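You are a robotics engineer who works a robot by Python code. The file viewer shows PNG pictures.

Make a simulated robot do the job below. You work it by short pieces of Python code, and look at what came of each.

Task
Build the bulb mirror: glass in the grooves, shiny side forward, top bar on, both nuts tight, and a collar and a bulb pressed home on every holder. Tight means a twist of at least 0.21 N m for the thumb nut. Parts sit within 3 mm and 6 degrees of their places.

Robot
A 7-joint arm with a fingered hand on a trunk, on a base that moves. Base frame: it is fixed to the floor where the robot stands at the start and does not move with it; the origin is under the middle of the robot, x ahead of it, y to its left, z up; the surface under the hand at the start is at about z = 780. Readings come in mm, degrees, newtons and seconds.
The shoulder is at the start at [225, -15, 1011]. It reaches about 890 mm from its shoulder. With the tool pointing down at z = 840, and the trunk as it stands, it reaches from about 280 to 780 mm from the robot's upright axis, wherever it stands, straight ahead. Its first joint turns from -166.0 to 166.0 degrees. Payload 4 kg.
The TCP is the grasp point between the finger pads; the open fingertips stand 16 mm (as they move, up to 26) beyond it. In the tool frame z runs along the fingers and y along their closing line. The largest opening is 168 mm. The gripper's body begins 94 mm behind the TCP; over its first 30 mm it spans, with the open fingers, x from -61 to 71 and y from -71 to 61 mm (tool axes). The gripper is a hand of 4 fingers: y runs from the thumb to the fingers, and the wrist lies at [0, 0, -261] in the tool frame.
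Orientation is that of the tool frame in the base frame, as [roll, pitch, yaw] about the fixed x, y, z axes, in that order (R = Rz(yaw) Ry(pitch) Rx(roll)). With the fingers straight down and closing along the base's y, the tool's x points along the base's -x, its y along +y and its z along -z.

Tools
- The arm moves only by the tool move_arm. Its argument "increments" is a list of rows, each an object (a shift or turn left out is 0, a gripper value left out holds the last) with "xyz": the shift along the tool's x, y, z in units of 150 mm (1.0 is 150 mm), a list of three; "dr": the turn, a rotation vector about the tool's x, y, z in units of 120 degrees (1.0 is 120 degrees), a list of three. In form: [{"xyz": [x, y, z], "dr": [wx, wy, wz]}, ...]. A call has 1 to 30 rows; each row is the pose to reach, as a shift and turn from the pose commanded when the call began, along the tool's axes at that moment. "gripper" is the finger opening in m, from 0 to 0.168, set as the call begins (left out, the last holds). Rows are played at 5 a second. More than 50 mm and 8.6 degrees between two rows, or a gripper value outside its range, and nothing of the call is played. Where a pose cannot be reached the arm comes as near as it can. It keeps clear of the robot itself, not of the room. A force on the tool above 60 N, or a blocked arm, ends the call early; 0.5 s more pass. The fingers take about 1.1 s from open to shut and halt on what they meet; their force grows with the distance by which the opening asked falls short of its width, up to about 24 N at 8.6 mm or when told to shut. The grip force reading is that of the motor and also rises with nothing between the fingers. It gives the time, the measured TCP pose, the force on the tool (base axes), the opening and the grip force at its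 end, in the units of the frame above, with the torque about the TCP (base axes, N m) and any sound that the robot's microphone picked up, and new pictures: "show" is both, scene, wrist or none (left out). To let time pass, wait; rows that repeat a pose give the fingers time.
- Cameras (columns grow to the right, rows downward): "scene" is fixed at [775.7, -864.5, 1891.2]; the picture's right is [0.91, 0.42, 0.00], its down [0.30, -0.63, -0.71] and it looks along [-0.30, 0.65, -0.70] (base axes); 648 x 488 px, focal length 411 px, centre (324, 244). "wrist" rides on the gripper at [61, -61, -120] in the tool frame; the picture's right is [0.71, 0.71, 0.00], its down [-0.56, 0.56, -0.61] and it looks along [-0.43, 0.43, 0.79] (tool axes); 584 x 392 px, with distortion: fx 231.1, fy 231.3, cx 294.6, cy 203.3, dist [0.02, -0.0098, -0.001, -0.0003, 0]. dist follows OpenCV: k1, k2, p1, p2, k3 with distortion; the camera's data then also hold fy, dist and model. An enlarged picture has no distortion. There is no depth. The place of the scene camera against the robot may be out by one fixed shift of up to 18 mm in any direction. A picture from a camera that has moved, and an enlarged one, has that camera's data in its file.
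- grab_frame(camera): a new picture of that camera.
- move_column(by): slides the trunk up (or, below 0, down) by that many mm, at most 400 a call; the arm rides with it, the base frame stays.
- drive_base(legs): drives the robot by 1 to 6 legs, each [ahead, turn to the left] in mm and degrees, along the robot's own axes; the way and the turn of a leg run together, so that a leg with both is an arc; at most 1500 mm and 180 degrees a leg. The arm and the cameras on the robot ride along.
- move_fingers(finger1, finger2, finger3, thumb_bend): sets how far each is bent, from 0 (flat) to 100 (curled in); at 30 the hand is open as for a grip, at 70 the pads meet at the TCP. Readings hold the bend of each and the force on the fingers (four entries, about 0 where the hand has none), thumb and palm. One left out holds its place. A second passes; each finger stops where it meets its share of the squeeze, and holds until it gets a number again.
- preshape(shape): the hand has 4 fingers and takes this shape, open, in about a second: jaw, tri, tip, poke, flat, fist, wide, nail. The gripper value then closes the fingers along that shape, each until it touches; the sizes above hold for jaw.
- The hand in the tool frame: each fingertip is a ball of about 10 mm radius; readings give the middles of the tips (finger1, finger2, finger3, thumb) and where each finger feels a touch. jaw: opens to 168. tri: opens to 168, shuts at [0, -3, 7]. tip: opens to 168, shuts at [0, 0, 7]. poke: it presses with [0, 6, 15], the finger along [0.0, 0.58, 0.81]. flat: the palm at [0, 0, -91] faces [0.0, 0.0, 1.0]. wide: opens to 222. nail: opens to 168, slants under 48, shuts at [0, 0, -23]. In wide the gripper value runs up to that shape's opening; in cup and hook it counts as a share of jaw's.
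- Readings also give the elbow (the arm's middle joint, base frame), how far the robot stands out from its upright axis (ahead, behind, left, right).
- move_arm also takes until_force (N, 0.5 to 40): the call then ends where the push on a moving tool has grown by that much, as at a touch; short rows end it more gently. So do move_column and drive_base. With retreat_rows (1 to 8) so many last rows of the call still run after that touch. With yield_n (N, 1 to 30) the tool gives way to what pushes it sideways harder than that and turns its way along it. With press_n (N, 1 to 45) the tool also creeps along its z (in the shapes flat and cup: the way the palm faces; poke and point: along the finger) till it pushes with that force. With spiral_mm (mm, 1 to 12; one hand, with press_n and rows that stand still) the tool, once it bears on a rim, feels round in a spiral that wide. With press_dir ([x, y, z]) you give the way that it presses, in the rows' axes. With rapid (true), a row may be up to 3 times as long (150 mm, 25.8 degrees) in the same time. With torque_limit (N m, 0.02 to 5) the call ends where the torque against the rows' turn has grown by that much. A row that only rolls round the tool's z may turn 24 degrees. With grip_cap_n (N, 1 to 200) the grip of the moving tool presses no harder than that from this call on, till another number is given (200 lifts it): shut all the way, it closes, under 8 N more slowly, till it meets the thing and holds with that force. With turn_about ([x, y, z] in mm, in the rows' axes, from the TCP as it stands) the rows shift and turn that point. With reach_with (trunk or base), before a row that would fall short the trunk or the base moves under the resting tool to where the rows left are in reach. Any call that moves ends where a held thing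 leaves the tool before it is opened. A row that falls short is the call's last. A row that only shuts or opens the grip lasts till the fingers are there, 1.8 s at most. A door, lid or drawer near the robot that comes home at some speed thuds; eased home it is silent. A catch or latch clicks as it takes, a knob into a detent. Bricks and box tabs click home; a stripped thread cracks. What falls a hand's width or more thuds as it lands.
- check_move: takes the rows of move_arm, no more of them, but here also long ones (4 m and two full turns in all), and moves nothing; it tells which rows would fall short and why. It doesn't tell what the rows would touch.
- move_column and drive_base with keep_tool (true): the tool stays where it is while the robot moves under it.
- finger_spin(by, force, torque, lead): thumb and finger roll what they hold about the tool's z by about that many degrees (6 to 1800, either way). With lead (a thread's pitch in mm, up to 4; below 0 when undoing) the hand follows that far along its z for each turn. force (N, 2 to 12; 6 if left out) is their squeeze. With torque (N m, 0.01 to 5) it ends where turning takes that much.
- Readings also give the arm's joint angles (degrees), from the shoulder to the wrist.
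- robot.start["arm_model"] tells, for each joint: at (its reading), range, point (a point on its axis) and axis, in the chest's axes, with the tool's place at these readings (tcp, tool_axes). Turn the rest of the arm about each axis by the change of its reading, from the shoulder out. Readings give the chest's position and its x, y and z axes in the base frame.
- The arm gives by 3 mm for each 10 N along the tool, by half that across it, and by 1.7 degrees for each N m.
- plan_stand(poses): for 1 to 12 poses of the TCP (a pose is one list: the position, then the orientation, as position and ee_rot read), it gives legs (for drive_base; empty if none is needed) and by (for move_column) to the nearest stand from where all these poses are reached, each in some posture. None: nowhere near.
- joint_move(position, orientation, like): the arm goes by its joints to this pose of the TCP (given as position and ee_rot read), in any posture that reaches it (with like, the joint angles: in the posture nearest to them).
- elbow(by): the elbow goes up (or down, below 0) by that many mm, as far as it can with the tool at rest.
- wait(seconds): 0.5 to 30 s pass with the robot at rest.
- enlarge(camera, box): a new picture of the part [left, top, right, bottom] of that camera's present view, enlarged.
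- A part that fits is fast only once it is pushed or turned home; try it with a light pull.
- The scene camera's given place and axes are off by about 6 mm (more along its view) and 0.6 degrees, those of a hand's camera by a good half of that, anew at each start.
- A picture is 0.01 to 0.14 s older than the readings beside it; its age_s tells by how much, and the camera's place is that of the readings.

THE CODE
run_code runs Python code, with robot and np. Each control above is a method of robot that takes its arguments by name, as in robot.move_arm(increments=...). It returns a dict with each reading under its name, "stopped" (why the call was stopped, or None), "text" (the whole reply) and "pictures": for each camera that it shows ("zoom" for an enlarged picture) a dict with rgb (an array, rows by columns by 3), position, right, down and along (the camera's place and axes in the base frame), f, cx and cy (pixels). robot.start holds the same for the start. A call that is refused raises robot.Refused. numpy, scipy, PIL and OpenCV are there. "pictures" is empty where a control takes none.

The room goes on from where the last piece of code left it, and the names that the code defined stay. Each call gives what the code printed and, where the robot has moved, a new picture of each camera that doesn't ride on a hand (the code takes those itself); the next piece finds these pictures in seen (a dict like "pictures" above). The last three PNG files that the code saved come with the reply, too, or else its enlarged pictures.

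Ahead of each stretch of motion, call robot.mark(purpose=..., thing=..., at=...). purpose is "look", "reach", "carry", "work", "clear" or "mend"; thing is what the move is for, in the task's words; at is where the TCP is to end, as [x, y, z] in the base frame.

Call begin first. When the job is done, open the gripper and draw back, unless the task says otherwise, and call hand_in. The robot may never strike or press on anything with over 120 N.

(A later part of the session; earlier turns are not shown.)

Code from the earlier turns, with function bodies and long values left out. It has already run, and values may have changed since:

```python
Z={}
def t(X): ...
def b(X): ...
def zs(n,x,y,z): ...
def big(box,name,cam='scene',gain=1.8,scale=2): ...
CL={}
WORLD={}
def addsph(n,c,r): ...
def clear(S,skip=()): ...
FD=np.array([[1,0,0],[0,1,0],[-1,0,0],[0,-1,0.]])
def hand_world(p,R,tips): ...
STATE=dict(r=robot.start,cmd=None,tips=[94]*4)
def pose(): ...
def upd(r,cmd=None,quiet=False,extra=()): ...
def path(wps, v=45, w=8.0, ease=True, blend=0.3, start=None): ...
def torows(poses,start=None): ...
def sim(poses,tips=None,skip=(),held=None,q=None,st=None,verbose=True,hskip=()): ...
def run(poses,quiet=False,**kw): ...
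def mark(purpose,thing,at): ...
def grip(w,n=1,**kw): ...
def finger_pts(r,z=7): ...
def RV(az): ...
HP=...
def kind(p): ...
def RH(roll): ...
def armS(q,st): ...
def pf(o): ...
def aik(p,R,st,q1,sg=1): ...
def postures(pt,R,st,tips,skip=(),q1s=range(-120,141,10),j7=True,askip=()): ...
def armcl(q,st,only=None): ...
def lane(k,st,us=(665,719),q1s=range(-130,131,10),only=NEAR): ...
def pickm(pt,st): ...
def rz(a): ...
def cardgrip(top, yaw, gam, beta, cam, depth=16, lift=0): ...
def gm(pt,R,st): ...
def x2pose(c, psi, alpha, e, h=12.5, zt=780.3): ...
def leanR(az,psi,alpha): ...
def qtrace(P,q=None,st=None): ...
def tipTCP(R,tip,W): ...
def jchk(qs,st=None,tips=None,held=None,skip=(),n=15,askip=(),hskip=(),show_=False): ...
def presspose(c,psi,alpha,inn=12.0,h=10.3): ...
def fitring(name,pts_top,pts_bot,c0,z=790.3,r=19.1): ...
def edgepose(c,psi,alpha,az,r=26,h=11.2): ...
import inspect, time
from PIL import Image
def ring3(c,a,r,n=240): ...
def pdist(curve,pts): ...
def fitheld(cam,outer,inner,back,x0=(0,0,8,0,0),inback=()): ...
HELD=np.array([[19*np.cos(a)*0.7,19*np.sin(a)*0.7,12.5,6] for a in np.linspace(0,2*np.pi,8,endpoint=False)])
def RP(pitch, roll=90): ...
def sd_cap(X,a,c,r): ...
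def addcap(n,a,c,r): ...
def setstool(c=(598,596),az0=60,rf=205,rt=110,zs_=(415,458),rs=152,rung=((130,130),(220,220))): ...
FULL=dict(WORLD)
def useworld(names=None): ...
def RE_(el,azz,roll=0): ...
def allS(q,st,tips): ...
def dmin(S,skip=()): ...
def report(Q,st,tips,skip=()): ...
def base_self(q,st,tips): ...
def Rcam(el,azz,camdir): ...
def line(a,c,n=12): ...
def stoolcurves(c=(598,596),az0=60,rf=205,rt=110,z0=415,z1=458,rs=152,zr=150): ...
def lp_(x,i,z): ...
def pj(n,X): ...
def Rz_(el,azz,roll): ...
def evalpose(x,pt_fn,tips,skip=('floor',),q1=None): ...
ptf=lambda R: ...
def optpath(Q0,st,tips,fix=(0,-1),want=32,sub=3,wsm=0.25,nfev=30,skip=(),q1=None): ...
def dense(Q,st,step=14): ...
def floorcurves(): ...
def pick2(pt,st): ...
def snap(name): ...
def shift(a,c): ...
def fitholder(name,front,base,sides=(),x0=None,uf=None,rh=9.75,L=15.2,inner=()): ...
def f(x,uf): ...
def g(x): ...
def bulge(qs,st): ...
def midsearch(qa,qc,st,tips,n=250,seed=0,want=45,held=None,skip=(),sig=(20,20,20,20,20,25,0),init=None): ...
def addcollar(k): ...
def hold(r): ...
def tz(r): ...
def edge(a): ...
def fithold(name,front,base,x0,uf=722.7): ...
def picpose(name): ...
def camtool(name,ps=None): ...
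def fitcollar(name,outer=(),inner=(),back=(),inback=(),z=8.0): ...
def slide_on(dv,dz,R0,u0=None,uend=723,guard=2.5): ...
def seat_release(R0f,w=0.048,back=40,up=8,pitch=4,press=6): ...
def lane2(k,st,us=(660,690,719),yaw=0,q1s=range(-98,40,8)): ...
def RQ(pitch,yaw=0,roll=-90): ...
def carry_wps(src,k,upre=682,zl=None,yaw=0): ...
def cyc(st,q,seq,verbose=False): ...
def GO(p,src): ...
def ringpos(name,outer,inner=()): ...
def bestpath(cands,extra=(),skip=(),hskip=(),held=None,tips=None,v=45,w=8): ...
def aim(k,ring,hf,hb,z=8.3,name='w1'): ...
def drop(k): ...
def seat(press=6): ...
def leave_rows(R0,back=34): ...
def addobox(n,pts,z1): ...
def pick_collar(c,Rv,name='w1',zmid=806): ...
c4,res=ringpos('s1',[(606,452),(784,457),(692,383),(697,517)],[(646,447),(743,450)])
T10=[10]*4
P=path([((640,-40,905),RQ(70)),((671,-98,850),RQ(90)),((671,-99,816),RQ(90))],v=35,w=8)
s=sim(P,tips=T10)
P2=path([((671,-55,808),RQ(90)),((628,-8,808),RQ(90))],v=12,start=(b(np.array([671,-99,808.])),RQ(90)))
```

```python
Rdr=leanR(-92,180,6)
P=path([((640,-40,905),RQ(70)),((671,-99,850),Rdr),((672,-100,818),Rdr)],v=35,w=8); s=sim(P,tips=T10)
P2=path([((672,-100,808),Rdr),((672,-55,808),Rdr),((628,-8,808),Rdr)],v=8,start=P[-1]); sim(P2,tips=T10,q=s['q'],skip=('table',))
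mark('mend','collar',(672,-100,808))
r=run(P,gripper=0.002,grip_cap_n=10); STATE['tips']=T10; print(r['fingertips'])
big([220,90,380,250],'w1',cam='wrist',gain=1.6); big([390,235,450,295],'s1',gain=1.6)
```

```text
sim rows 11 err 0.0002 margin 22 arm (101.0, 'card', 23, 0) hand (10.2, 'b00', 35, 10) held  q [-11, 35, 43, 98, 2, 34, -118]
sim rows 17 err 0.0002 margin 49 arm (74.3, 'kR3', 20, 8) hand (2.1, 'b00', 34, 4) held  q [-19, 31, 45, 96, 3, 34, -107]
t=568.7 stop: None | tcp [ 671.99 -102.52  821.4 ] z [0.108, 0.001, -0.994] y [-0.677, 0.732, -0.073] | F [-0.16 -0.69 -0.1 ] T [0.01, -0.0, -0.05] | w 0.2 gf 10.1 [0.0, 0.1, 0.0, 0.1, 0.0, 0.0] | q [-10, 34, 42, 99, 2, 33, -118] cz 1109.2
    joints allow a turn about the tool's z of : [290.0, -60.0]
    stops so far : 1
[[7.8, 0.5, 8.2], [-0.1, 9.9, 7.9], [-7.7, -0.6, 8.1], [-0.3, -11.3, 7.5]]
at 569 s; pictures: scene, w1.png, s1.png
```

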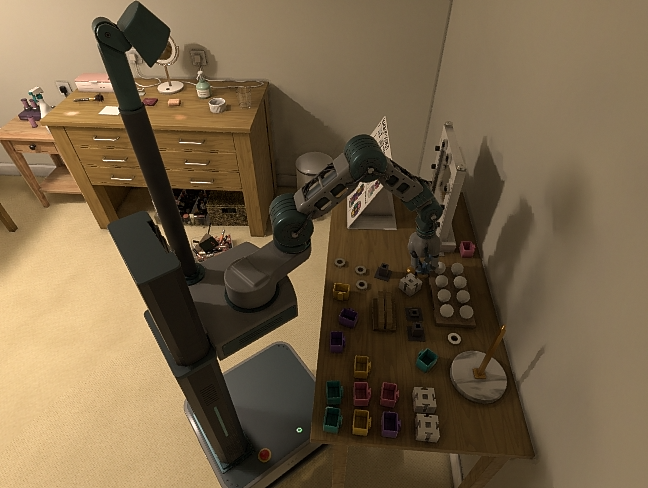

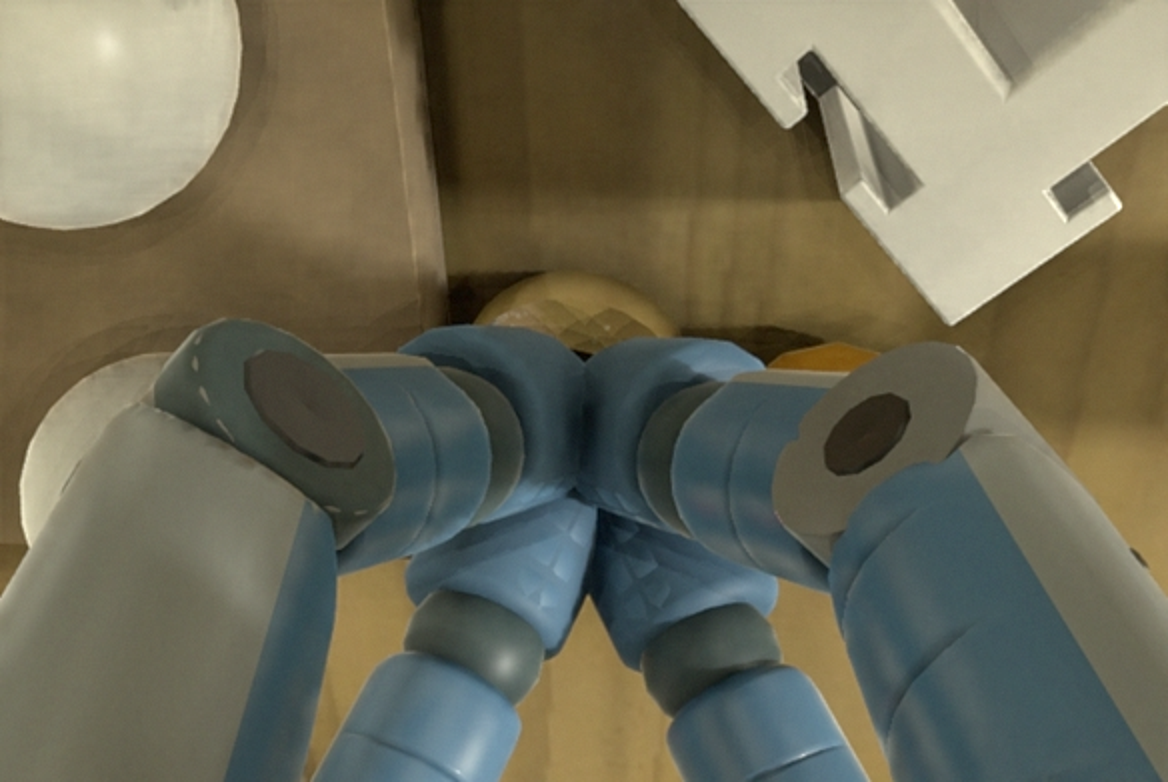

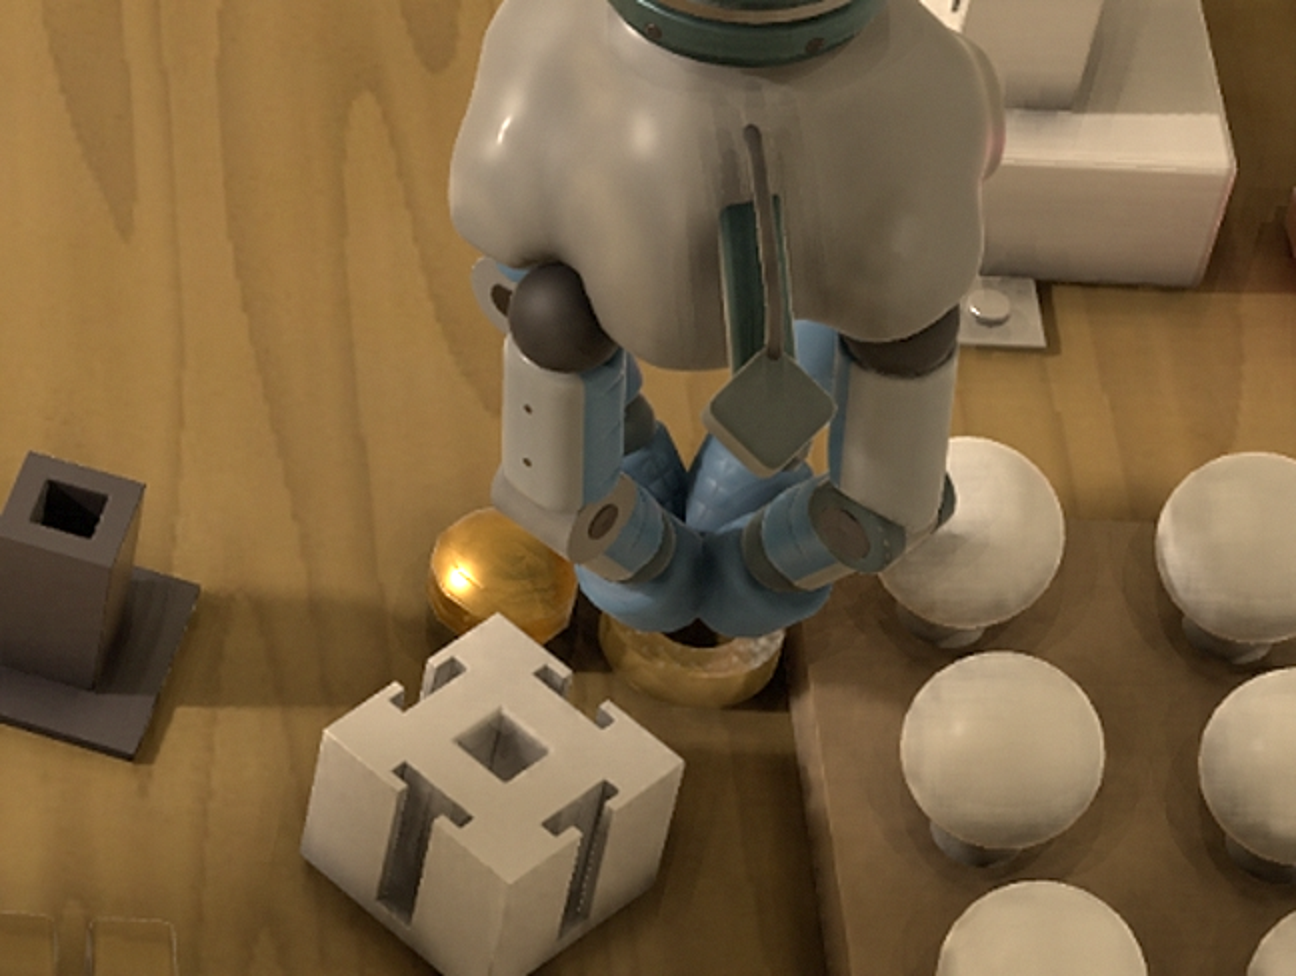

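```python
p1=t(pose()[0])
r=run([(b(np.array([672,-101,z])),Rdr) for z in (816,812,809,806,803)],until_force=2.0)
p1=t(pose()[0]); print(p1)
if p1[2]<812:
    pd=(Rdr.T@np.array([0,0,-1.])).tolist()
    P=path([(p1+[0.5,48,0],Rdr),(np.array([626,-2,p1[2]]),Rdr)],v=10)
    mark('mend','collar',(626,-2,808))
    r=run(P,press_n=3,press_dir=pd)
    big([380,225,460,295],'s1',gain=1.6)
```

```text
t=570.1 stop: stopped in row 4: the force on the tool changed by as much as was asked; the commanded pose now lies on the row's line, as far along as the tool got | tcp [ 671.42 -101.22  813.4 ] z [0.108, 0.001, -0.994] y [-0.677, 0.732, -0.073] | F [-0.08  0.35 -0.4 ] T [0.0, 0.01, 0.0] | w 0.2 gf 9.8 [0.0, 0.1, 0.0, 0.1, 0.0, 0.0] | q [-10, 34, 44, 98, 2, 32, -118] cz 1109.2
    joints allow a turn about the tool's z of : [290.0, -60.0]
    stops so far : 1
    stopped in row 4 : the force on the tool changed by as much as was asked; the commanded pose now lies on the row's line, as far along as the tool got
[ 671.42 -101.22  813.4 ]
at 570 s; pictures: scene
```

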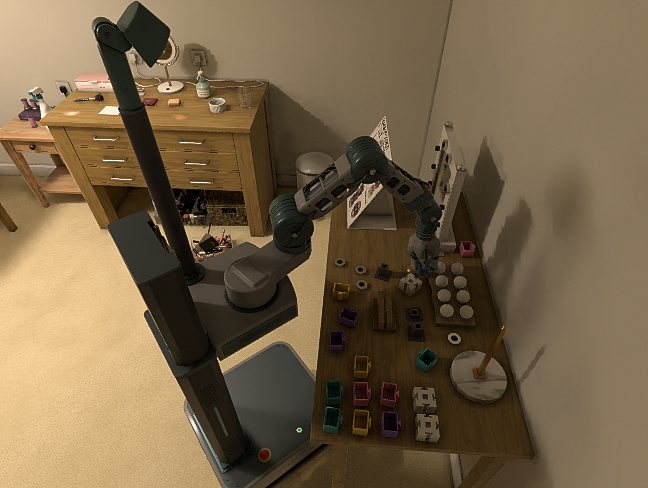

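```python
pd=(Rdr.T@np.array([0,0,-1.])).tolist()
r=upd(robot.move_arm(increments=[dict(xyz=[0,0,0])],press_n=3,press_dir=pd))
big([405,255,445,290],'s1',gain=1.6); big([220,90,380,250],'w1',cam='wrist',gain=1.6)
```

```text
t=570.5 stop: None | tcp [ 671.51 -101.26  813.5 ] z [0.108, 0.001, -0.994] y [-0.677, 0.732, -0.073] | F [-0.56 -0.32 -0.5 ] T [0.05, -0.02, 0.03] | w 0.2 gf 9.7 [0.0, 0.0, 0.0, 0.1, 0.0, 0.1] | q [-10, 34, 44, 98, 2, 32, -118] cz 1109.2
    joints allow a turn about the tool's z of : [290.0, -60.0]
    stops so far : 1
at 571 s; pictures: scene, s1.png, w1.png
```

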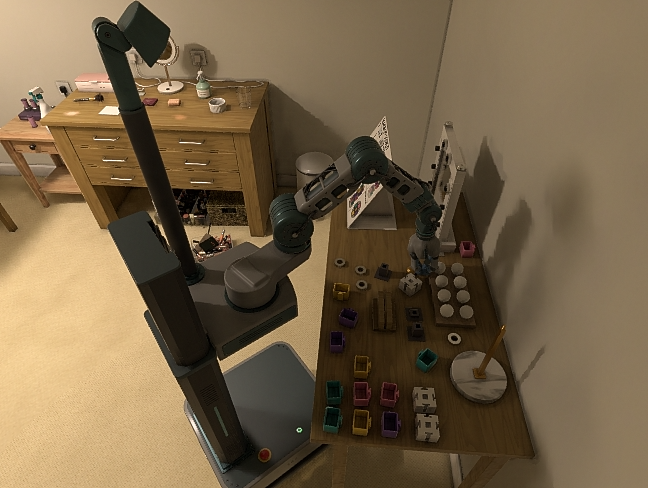

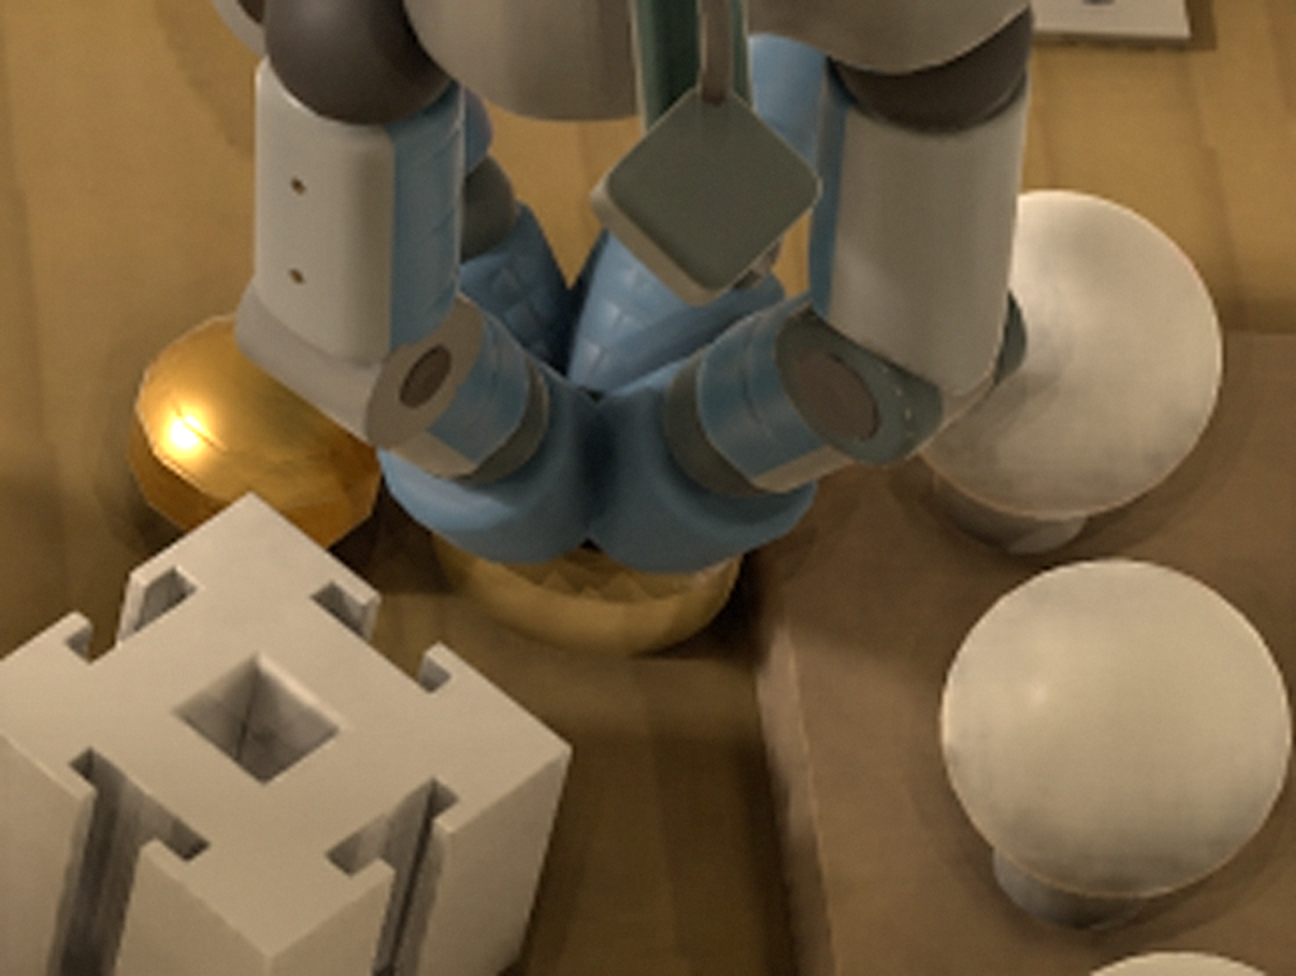

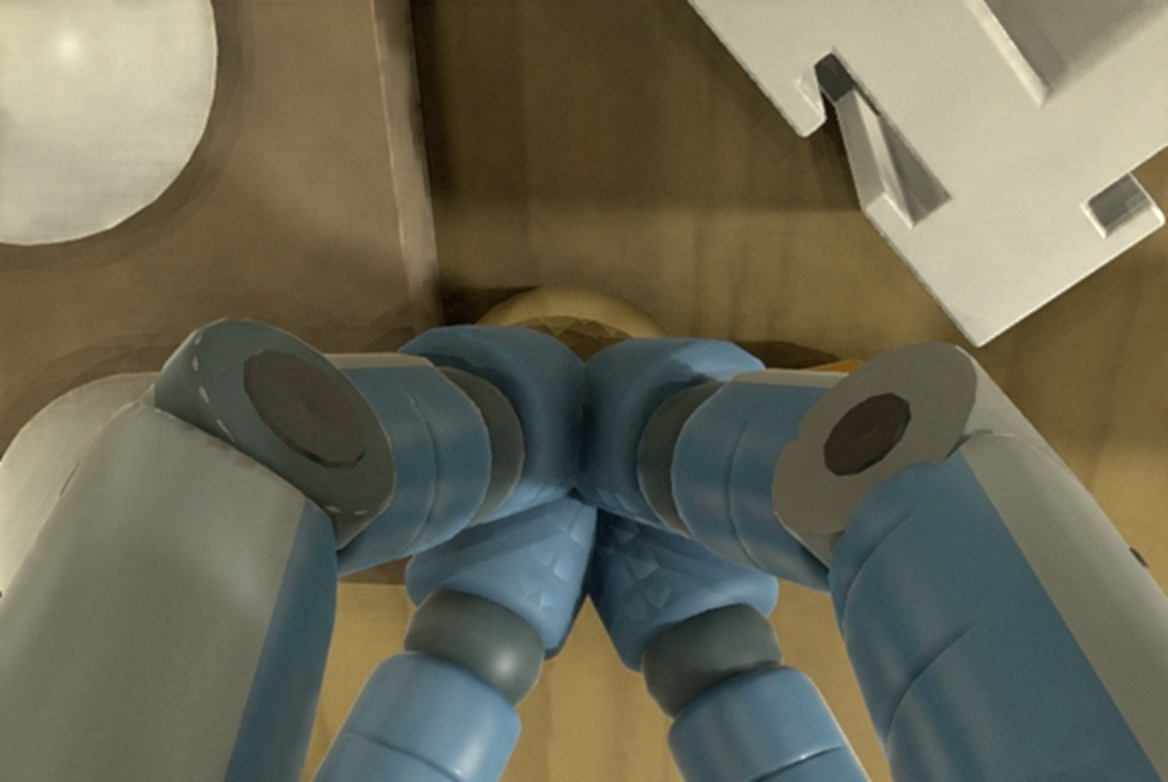

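```python
r=upd(robot.move_arm(increments=[dict(xyz=[0,0,0])]*5,press_n=3,press_dir=pd))
```

```text
t=571.7 stop: None | tcp [671.   -99.55 809.6 ] z [0.102, 0.002, -0.995] y [-0.677, 0.733, -0.068] | F [-0.54 -0.54  1.2 ] T [-0.03, 0.04, 0.01] | w 0.2 gf 9.2 [0.0, 0.1, 0.0, 0.0, 0.0, 0.0] | q [-10, 33, 44, 98, 2, 33, -118] cz 1109.3
    mean force : [-0.36, 0.06, 2.22]
    joints allow a turn about the tool's z of : [290.0, -60.0]
    stops so far : 1
at 572 s; pictures: scene
```

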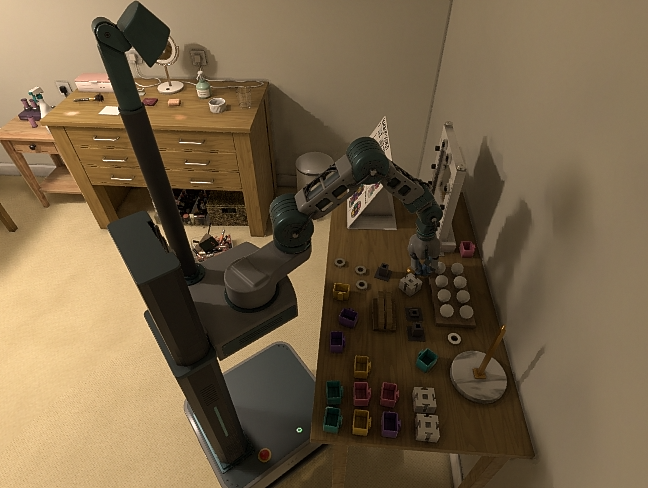

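```python
p1=t(pose()[0])
P=[(b(p1),Rdr)]*2+path([(p1+[0.5,46,0],Rdr),(np.array([624,0,p1[2]]),Rdr)],v=9)
mark('mend','collar',(624,0,809))
r=run(P,press_n=4,press_dir=pd)
big([380,225,460,295],'s1',gain=1.6)
```

```text
t=575.5 stop: None | tcp [624.82  -0.97 809.7 ] z [0.106, -0.001, -0.994] y [-0.68, 0.73, -0.073] | F [1.08 0.01 3.5 ] T [-0.01, 0.04, -0.01] | w 0.2 gf 9.9 [0.0, 0.0, 0.0, 0.0, 0.1, 0.0] | q [-17, 28, 45, 97, 4, 33, -106] cz 1109.2
    joints allow a turn about the tool's z of : [280.0, -70.0]
    stops so far : 1
at 576 s; pictures: scene, s1.png
```

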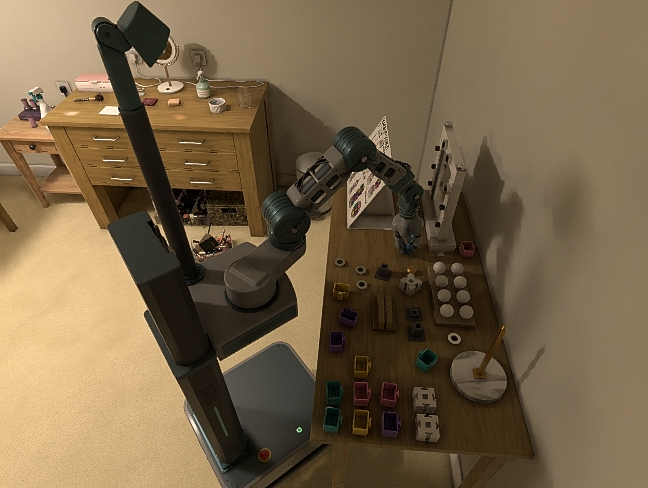

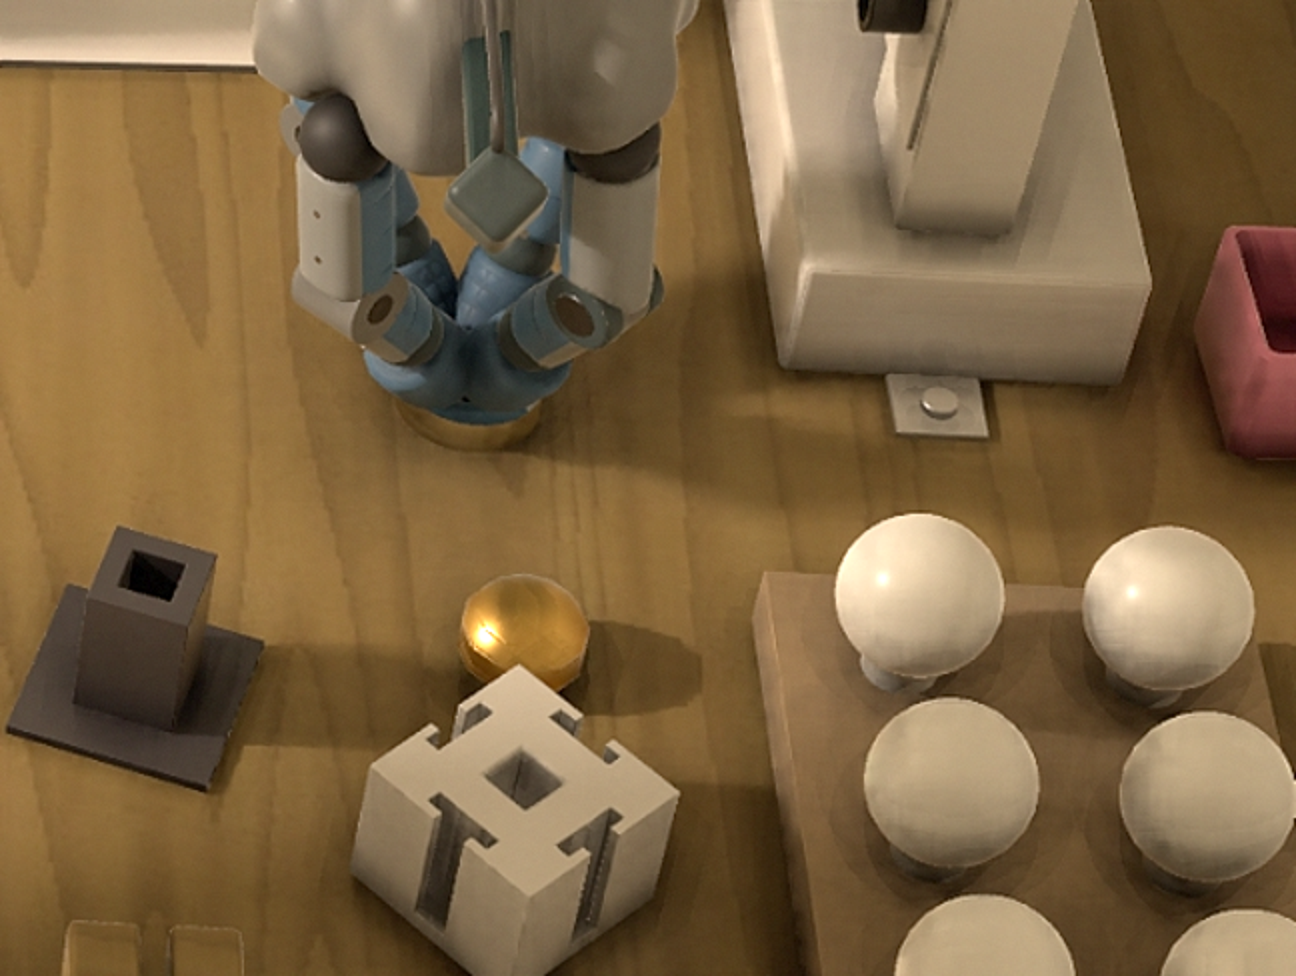

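```python
print('b00',zs('s1',919,596,822.5),'ball',zs('s1',525,632,795))
p1=t(pose()[0])
P=[(b(p1+[0,0,5]),Rdr),(b(p1+[1,0,12]),leanR(-91,180,3)),(b(p1+[2,0,15]),RQ(90))]
r=run(P); r=grip(0.048,n=1); STATE['tips']=[33]*4
big([220,90,380,250],'w1',cam='wrist',gain=1.6)
```

```text
b00 [ 725.19 -104.58  822.5 ] ball [634.07 -97.8  795.  ]
t=576.6 stop: None | tcp [626.81  -0.57 822.4 ] z [0.001, -0.009, -1.0] y [-0.707, 0.707, -0.007] | F [ 0.28 -0.11  0.  ] T [-0.01, 0.01, -0.01] | w 0.2 gf 9.6 [0.0, 0.0, 0.0, 0.1, 0.0, 0.0] | q [-14, 26, 46, 90, 0, 44, -107] cz 1109.2
    joints allow a turn about the tool's z of : [280.0, -70.0]
    stops so far : 1
t=577.6 stop: None | tcp [626.79  -0.34 822.4 ] z [0.002, -0.007, -1.0] y [-0.707, 0.707, -0.007] | F [ 0.23 -1.06 -0.1 ] T [-0.02, 0.03, 0.01] | w 48.4 gf 0.1 [0.1, 0.0, 0.1, 0.0, 0.0, 0.0] | q [-14, 26, 46, 90, 0, 44, -107] cz 1109.2
    mean force : [0.18, -0.03, 0.02]
    joints allow a turn about the tool's z of : [280.0, -70.0]
    stops so far : 1
    fingertips [[32.9, -0.3, 6.5], [-0.2, 32.2, 7.6], [-33.8, -0.1, 5.7], [0.4, -33.7, 7.0]]
at 578 s; pictures: scene, w1.png
```

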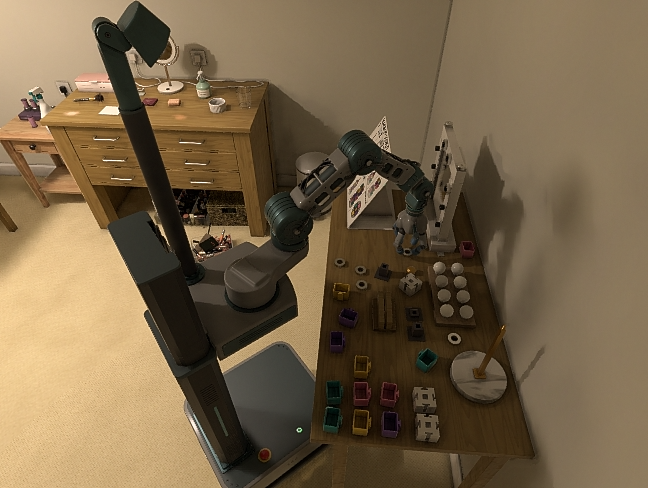

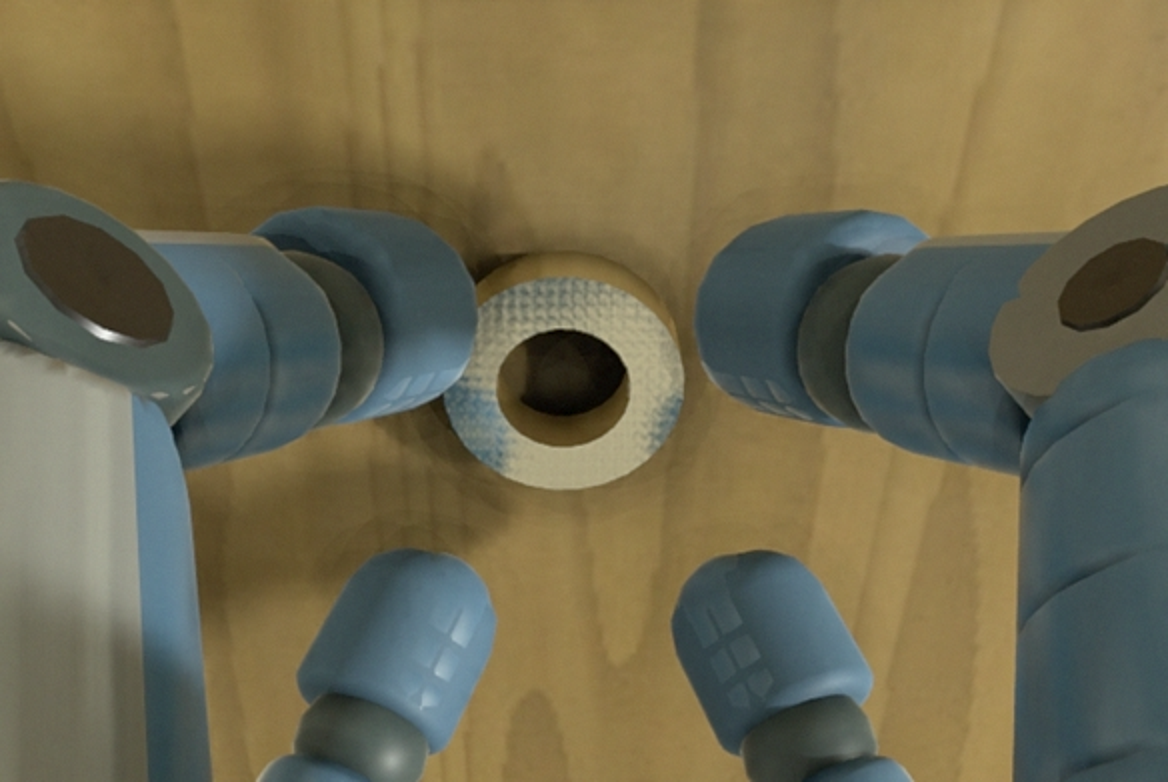

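```python
def pick_collar(c,Rv,name='w1',press=5):
    pp=t(picpose(name)[0]);p0=t(pose()[0]);tx=c-pp[:2]+p0[:2]; dz=p0[2]-pp[2]
    mark('reach','collar',np.r_[tx,798])
    W_=([(np.r_[tx,822+dz],Rv)] if pp[2]>828 else [])+[(np.r_[tx,811+dz],Rv),(np.r_[tx,802+dz],Rv)]
    r=run(path(W_,v=11,w=8.3))
    r=upd(robot.move_arm(increments=[dict(xyz=[0,0,0])]*5,press_n=press))
    if t(pose()[0])[2]>801 or not any(x is not None and x[2]>16 for x in r.get('touch') or []): print('not on the table');return r,False
    r=grip(0.0,n=5,grip_cap_n=3,press_n=press); STATE['tips']=[26]*4
    return r,hold(r)>1.2 and r['width']>32
def theta(r):
    T_=np.array(r['touch'],float);F_=np.array(r['fingertips'],float)
    return round(float(np.degrees(np.arctan2((T_[:,2]-F_[:,2]).mean(),(np.linalg.norm(F_[:,:2],axis=1)-np.linalg.norm(T_[:,:2],axis=1)).mean()))),1)
c,res=ringpos('w1',[(444,392),(683,385),(565,278),(565,490)],[(497,390),(629,388),(563,330),(564,446)]);print(c,res)
r,ok=pick_collar(c,RQ(90))
if ok:
    mark('carry','collar',(719,*HP['R2']))
    r=run(path([(t(pose()[0])+[0,0,16],RQ(90))],v=8)); a0=snap('h0'); print('tz',tz(r),'theta',theta(r),edge(a0))
    Image.fromarray(np.clip(a0*1.6,0,255).astype(np.uint8)).save('a.png')
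```

```text
[629.5  -2. ] [-0.3 -0.3 -0.3 -0.2 -0.4 -0.4 -0.4 -0.5]
t=578.6 stop: None | tcp [630.38  -1.33 802.4 ] z [0.0, 0.002, -1.0] y [-0.706, 0.708, 0.002] | F [-0.1   0.58 -0.2 ] T [-0.01, 0.0, 0.01] | w 48.5 gf 0.1 [0.0, 0.1, 0.0, 0.1, 0.0, 0.0] | q [-13, 25, 49, 89, 0, 42, -107] cz 1109.2
    joints allow a turn about the tool's z of : [280.0, -70.0]
    stops so far : 1
t=579.8 stop: None | tcp [630.32  -1.74 797.  ] z [0.001, 0.004, -1.0] y [-0.706, 0.708, 0.002] | F [-1.2  -1.14  4.3 ] T [-0.03, 0.02, 0.0] | w 49.0 gf 0.0 [0.4, 1.8, 0.1, 0.0, 2.8, 0.0] | q [-13, 25, 50, 89, 0, 41, -107] cz 1109.3
    mean force : [0.07, -0.03, 1.86]
    touch : [[35.3, -1.1, 17.3], [2.1, 35.1, 17.9], None, [1.7, -35.0, 16.9]]
    joints allow a turn about the tool's z of : [280.0, -70.0]
    stops so far : 1
t=581.1 stop: None | tcp [630.37  -0.79 797.5 ] z [0.002, 0.005, -1.0] y [-0.707, 0.707, 0.002] | F [0.92 1.25 3.9 ] T [0.1, 0.03, -0.01] | w 35.4 gf 3.2 [2.3, 4.4, 4.2, 0.1, 2.4, 0.1] | q [-13, 25, 50, 89, 0, 41, -107] cz 1109.2
    mean force : [0.05, 0.0, 5.62]
    touch : [[20.4, -1.3, 6.8], [1.8, 22.6, 12.0], [-20.8, 0.0, 10.8], [-1.1, -18.2, 7.0]]
    joints allow a turn about the tool's z of : [280.0, -70.0]
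    stops so far : 1
    fingertips [[27.1, 0.2, 6.8], [-0.8, 26.2, 6.8], [-25.8, -0.5, 6.4], [0.3, -25.3, 6.2]]
t=582.3 stop: None | tcp [628.75  -2.19 811.2 ] z [-0.01, -0.0, -1.0] y [-0.708, 0.706, 0.007] | F [0.26 0.11 0.2 ] T [-0.01, -0.02, 0.02] | w 35.8 gf 2.8 [2.3, 2.6, 2.5, 0.0, 2.5, 0.1] | q [-13, 25, 48, 89, 0, 43, -107] cz 1109.2
    touch : [[20.2, -0.4, 7.3], [0.8, 19.7, 8.1], [-17.8, 1.0, 8.0], [-1.1, -18.7, 7.7]]
    joints allow a turn about the tool's z of : [280.0, -70.0]
    stops so far : 1
tz 7.78 theta 9.3 [100.4, 199.2, 234.2]
at 582 s; pictures: scene, a.png
```

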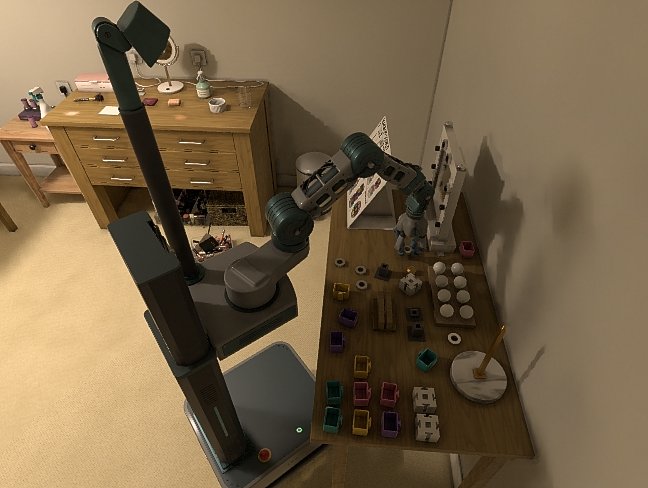

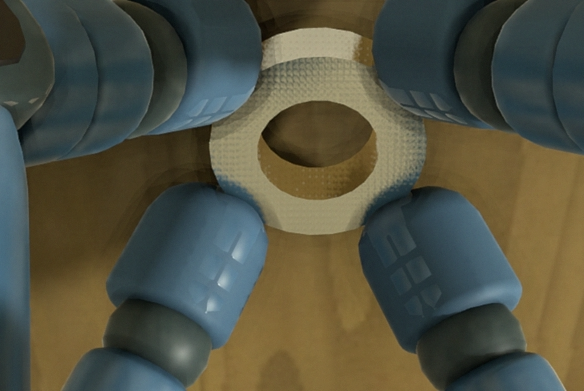

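```python
print([ (j.get('range')) for j in robot.start['arm_model']['joints']] if isinstance(robot.start['arm_model'],dict) and 'joints' in robot.start['arm_model'] else str(robot.start['arm_model'])[:900])
for k in ('R1','R2'):
    hv,hz=HP[k]
    W_=[((622,10,850),RQ(80)),((640,42,max(hz-30,872)),RQ(25)),((664,52,hz+2),RQ(5)),((682,hv,hz+1),RQ(0))]
    P=path(W_,v=30,w=5.5); s=sim(P,held=HELD); Q,e=qtrace(P+[(b(np.array([u,hv,hz])),RQ(0)) for u in (700,719)]); print(np.round(Q[[6,10,14,-3,-1]]).astype(int))
    print(robot.check_move(increments=torows(P+[(b(np.array([719,hv,hz])),RQ(0))]))['text'][:100])
```

```text
{'at': [5.12, -61.19, -15.37, 82.54, 0.01, 112.83, -33.93], 'range': [[-164.0, 164.0], [-135.0, 135.0], [-84.0, 118.0], [2.0, 147.0], [-84.0, 84.0], [-115.0, 115.0], [-172.0, 172.0]], 'point': [[60.0, -0.1, -159.7], [225.3, -14.9, -79.7], [225.3, -14.9, 0.1], [205.9, -43.8, 262.5], [306.9, 106.3, 377.7], [345.4, 163.6, 406.8], [345.4, 163.6, 336.8]], 'axis': [[0.0, 0.0001, -1.0], [0.0, 0.0001, -1.0], [-0.8298, 0.5581, 0.0], [-0.8298, 0.5581, 0.0], [0.2166, 0.322, -0.9216], [-0.8297, 0.5582, 0.0001], [0.0, 0.0001, -1.0]], 'slides': [False, False, False, False, False, False, False], 'tcp': [345.4, 163.6, 146.0], 'tool_axes': [[-1.0, 0.0, 0.0], [0.0, 1.0, 0.0001], [0.0, 0.0001, -1.0]]}
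sim rows 19 err 0.0001 margin 4 arm (18.4, 'card', 20, 18) hand (23.0, 'table', 17, 0) held (20.7, 'table', 1, 0) q [-47, 35, 86, 81, 80, -37, -61]
[[ -27   29   35  111   17   12 -104]
 [ -37   31   42  117   34  -14  -91]
 [ -47   35   61  108   58  -30  -72]
 [ -47   35   86   81   80  -37  -61]
 [ -41   32   87   76   76  -38  -67]]
every row is in reach
fingertips at the last pose, as now bent (base frame): [[662.0, 299.0, 860.0],
sim rows 19 err 0.0000 margin 6 arm (29.4, 'card', 23, 18) hand (21.8, 'card', 28, 16) held (20.7, 'table', 1, 0) q [-48, 37, 69, 96, 78, -37, -64]
[[ -27   29   32  111   17   14 -104]
 [ -37   31   34  119   33   -9  -95]
 [ -46   34   48  115   56  -26  -78]
 [ -48   37   69   96   78  -37  -64]
 [ -42   33   70   91   74  -38  -70]]
every row is in reach
fingertips at the last pose, as now bent (base frame): [[662.0, 299.0, 940.0],
at 582 s; pictures: scene
```

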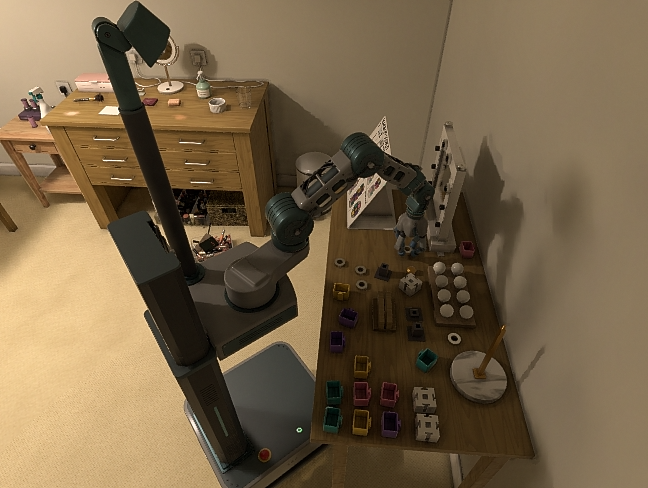

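```python
hv,hz=HP['R1']
W_=[((622,10,850),RQ(80)),((640,42,874),RQ(25)),((664,52,hz+3),RQ(5)),((682,hv-0.5,hz+1.5),RQ(0))]
P=path(W_,v=30,w=5.5); sim(P+[(b(np.array([719,hv,hz])),RQ(0))],held=HELD,hskip=('postR','hR1'))
mark('carry','collar',(719,hv,hz))
r=run(P); a1=snap('h1'); print('tz',tz(r),theta(r),edge(a1))
big([255,115,335,235],'w1',cam='wrist',gain=1.5)
```

```text
sim rows 20 err 0.0001 margin 4 arm (3.3, 'card', 17, 19) hand (15.0, 'glass', 17, 19) held (13.3, 'glass', 3, 19) q [-41, 32, 87, 76, 76, -38, -67]
t=586.6 stop: None | tcp [682.35  52.58 880.6 ] z [1.0, -0.003, 0.005] y [0.006, 0.706, -0.708] | F [-0.82  0.65 -0.6 ] T [0.03, 0.03, 0.0] | w 34.2 gf 2.5 [2.0, 2.2, 1.8, 0.1, 2.0, 0.0] | q [-51, 40, 83, 82, 79, -38, -64] cz 1091.9
    touch : [[19.9, -1.1, 7.4], [0.8, 19.3, 8.3], [-18.0, 1.0, 7.5], [-0.1, -16.8, 7.9]]
    joints allow a turn about the tool's z of : [280.0, -110.0]
    stops so far : 1
tz 7.78 7.6 [97.3, 196.7, 231.8]
at 587 s; pictures: scene, w1.png
```

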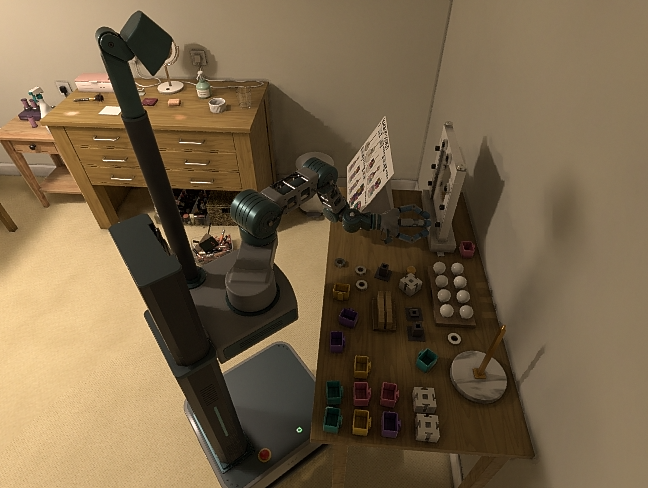

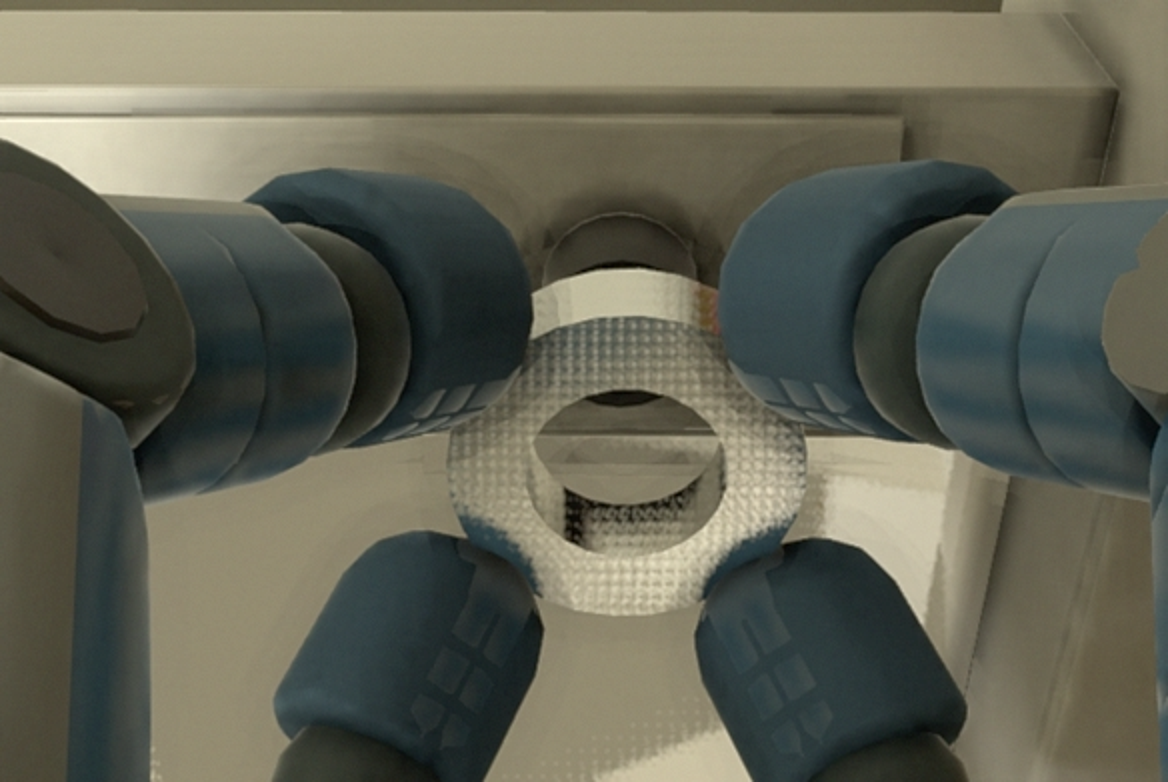

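```python
import inspect, time
ring=([(447,472),(806,470),(627,615),(628,317)],[(527,476),(727,474),(627,390),(627,555)],[(628,268)],[(626,505)])
hb=[(621,213),(565,236),(678,237)];hf=[(620,260),(620,407)]
need,u0,h=aim('R1',ring,hf,hb,z=7.9)
Image.fromarray(Z['w1']['rgb']).save('w1.png')
print(STATE['r']['touch'],tz(STATE['r']))
```

```text
collar [1.84 0.34 7.9 ] 0.973 2.1 holder [ 54.12 878.44] 5.7 tcp [681.08  53.25 879.86] need [1.98 0.04]
[[19.9, -1.1, 7.4], [0.8, 19.3, 8.3], [-18.0, 1.0, 7.5], [-0.1, -16.8, 7.9]] 7.78
at 587 s; pictures: w1.png
```

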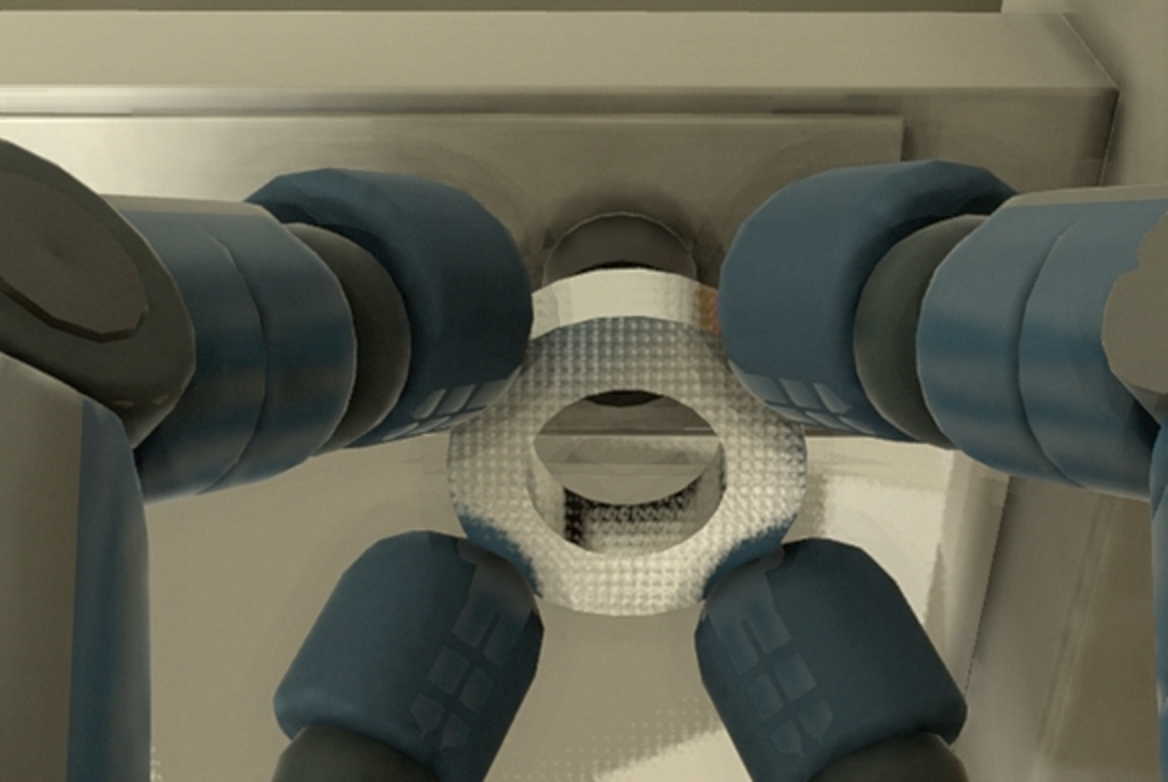

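```python
print(fithold('w1',hf,hb,HP['R1']))
print(fithold('w1',[],hb,HP['R1']))
print(fithold('w1',[(620,407)],hb,HP['R1']))
print(fithold('w1',[(620,407),(620,260)],[],HP['R1']))
im=Image.fromarray(Z['w1']['rgb']).crop((500,180,760,440)).resize((1040,1040),Image.BICUBIC);im.save('c.png')
```

```text
(array([ 54.12, 878.44]), array([-2.2, -5.7, -1.3, -1.1, -1.2]))
(array([ 53.92, 878.43]), array([ 0.2, -0.2, -0.2]))
(array([ 54.23, 878.43]), array([-4.9, -2.1, -1.7, -1.8]))
(array([ 54.33, 878.61]), array([-4.3, -3.8]))
at 587 s; pictures: c.png
```

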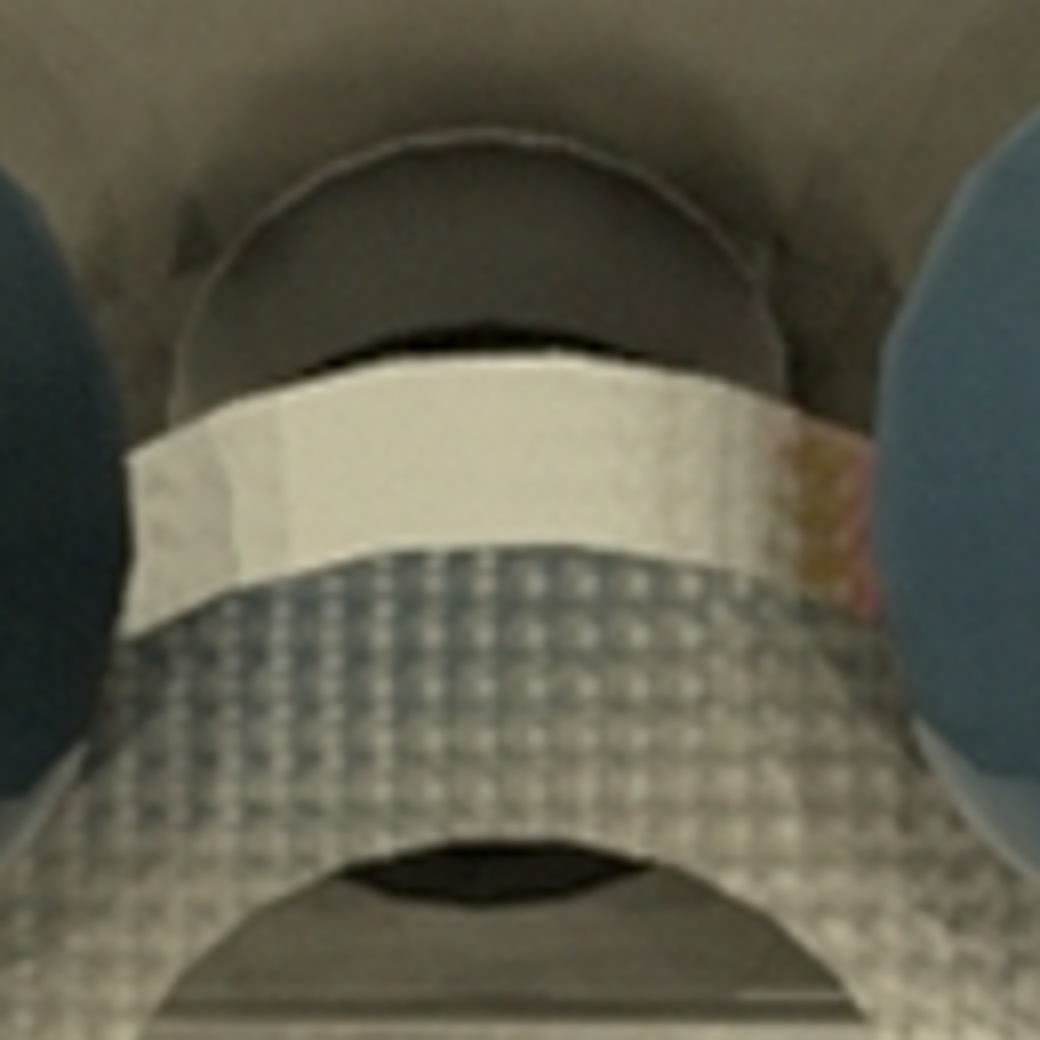

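```python
mark('carry','collar',np.r_[722,54.1,879])
r=slide_on(need[0],need[1],RQ(0),u0=u0)
print(r['stopped'],t(r['position']),r['force'] if 'force' in r else r.keys())
```

```text
t=588.5 stop: stopped in row 7: the force on the tool changed by as much as was asked; the commanded pose now lies on the row's line, as far along as the tool got | tcp [704.59  57.47 878.5 ] z [1.0, 0.002, -0.002] y [-0.003, 0.707, -0.707] | F [-0.67  0.48 -0.1 ] T [0.02, 0.01, 0.0] | w 34.2 gf 2.4 [2.4, 2.1, 2.6, 0.0, 2.1, 0.0] | q [-49, 40, 84, 77, 74, -39, -69] cz 1096.9
    touch : [[19.7, -1.0, 6.9], [1.1, 19.1, 7.5], [-18.2, 0.6, 8.2], [-0.9, -18.3, 6.8]]
    joints allow a turn about the tool's z of : [290.0, -110.0]
    stops so far : 1
    stopped in row 7 : the force on the tool changed by as much as was asked; the commanded pose now lies on the row's line, as far along as the tool got
stopped in row 7: the force on the tool changed by as much as was asked; the commanded pose now lies on the row's line, as far along as the tool got [704.59  57.47 878.5 ] dict_keys(['stopped', 'text', 'clock', 'position', 'ee_rot', 'wrist_force', 'wrist_torque', 'width', 'gripper_force', 'shape', 'bend', 'finger forces', 'fingertips', 'touch', 'joint angles', 'elbow', "joints allow a turn about the tool's z of", 'trunk travel left (down, up)', 'robot x, y, heading', 'stands out', 'chest position', 'chest axes', 'stops so far', 'stopped in row 7', 'pictures'])
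at 589 s; pictures: scene
```

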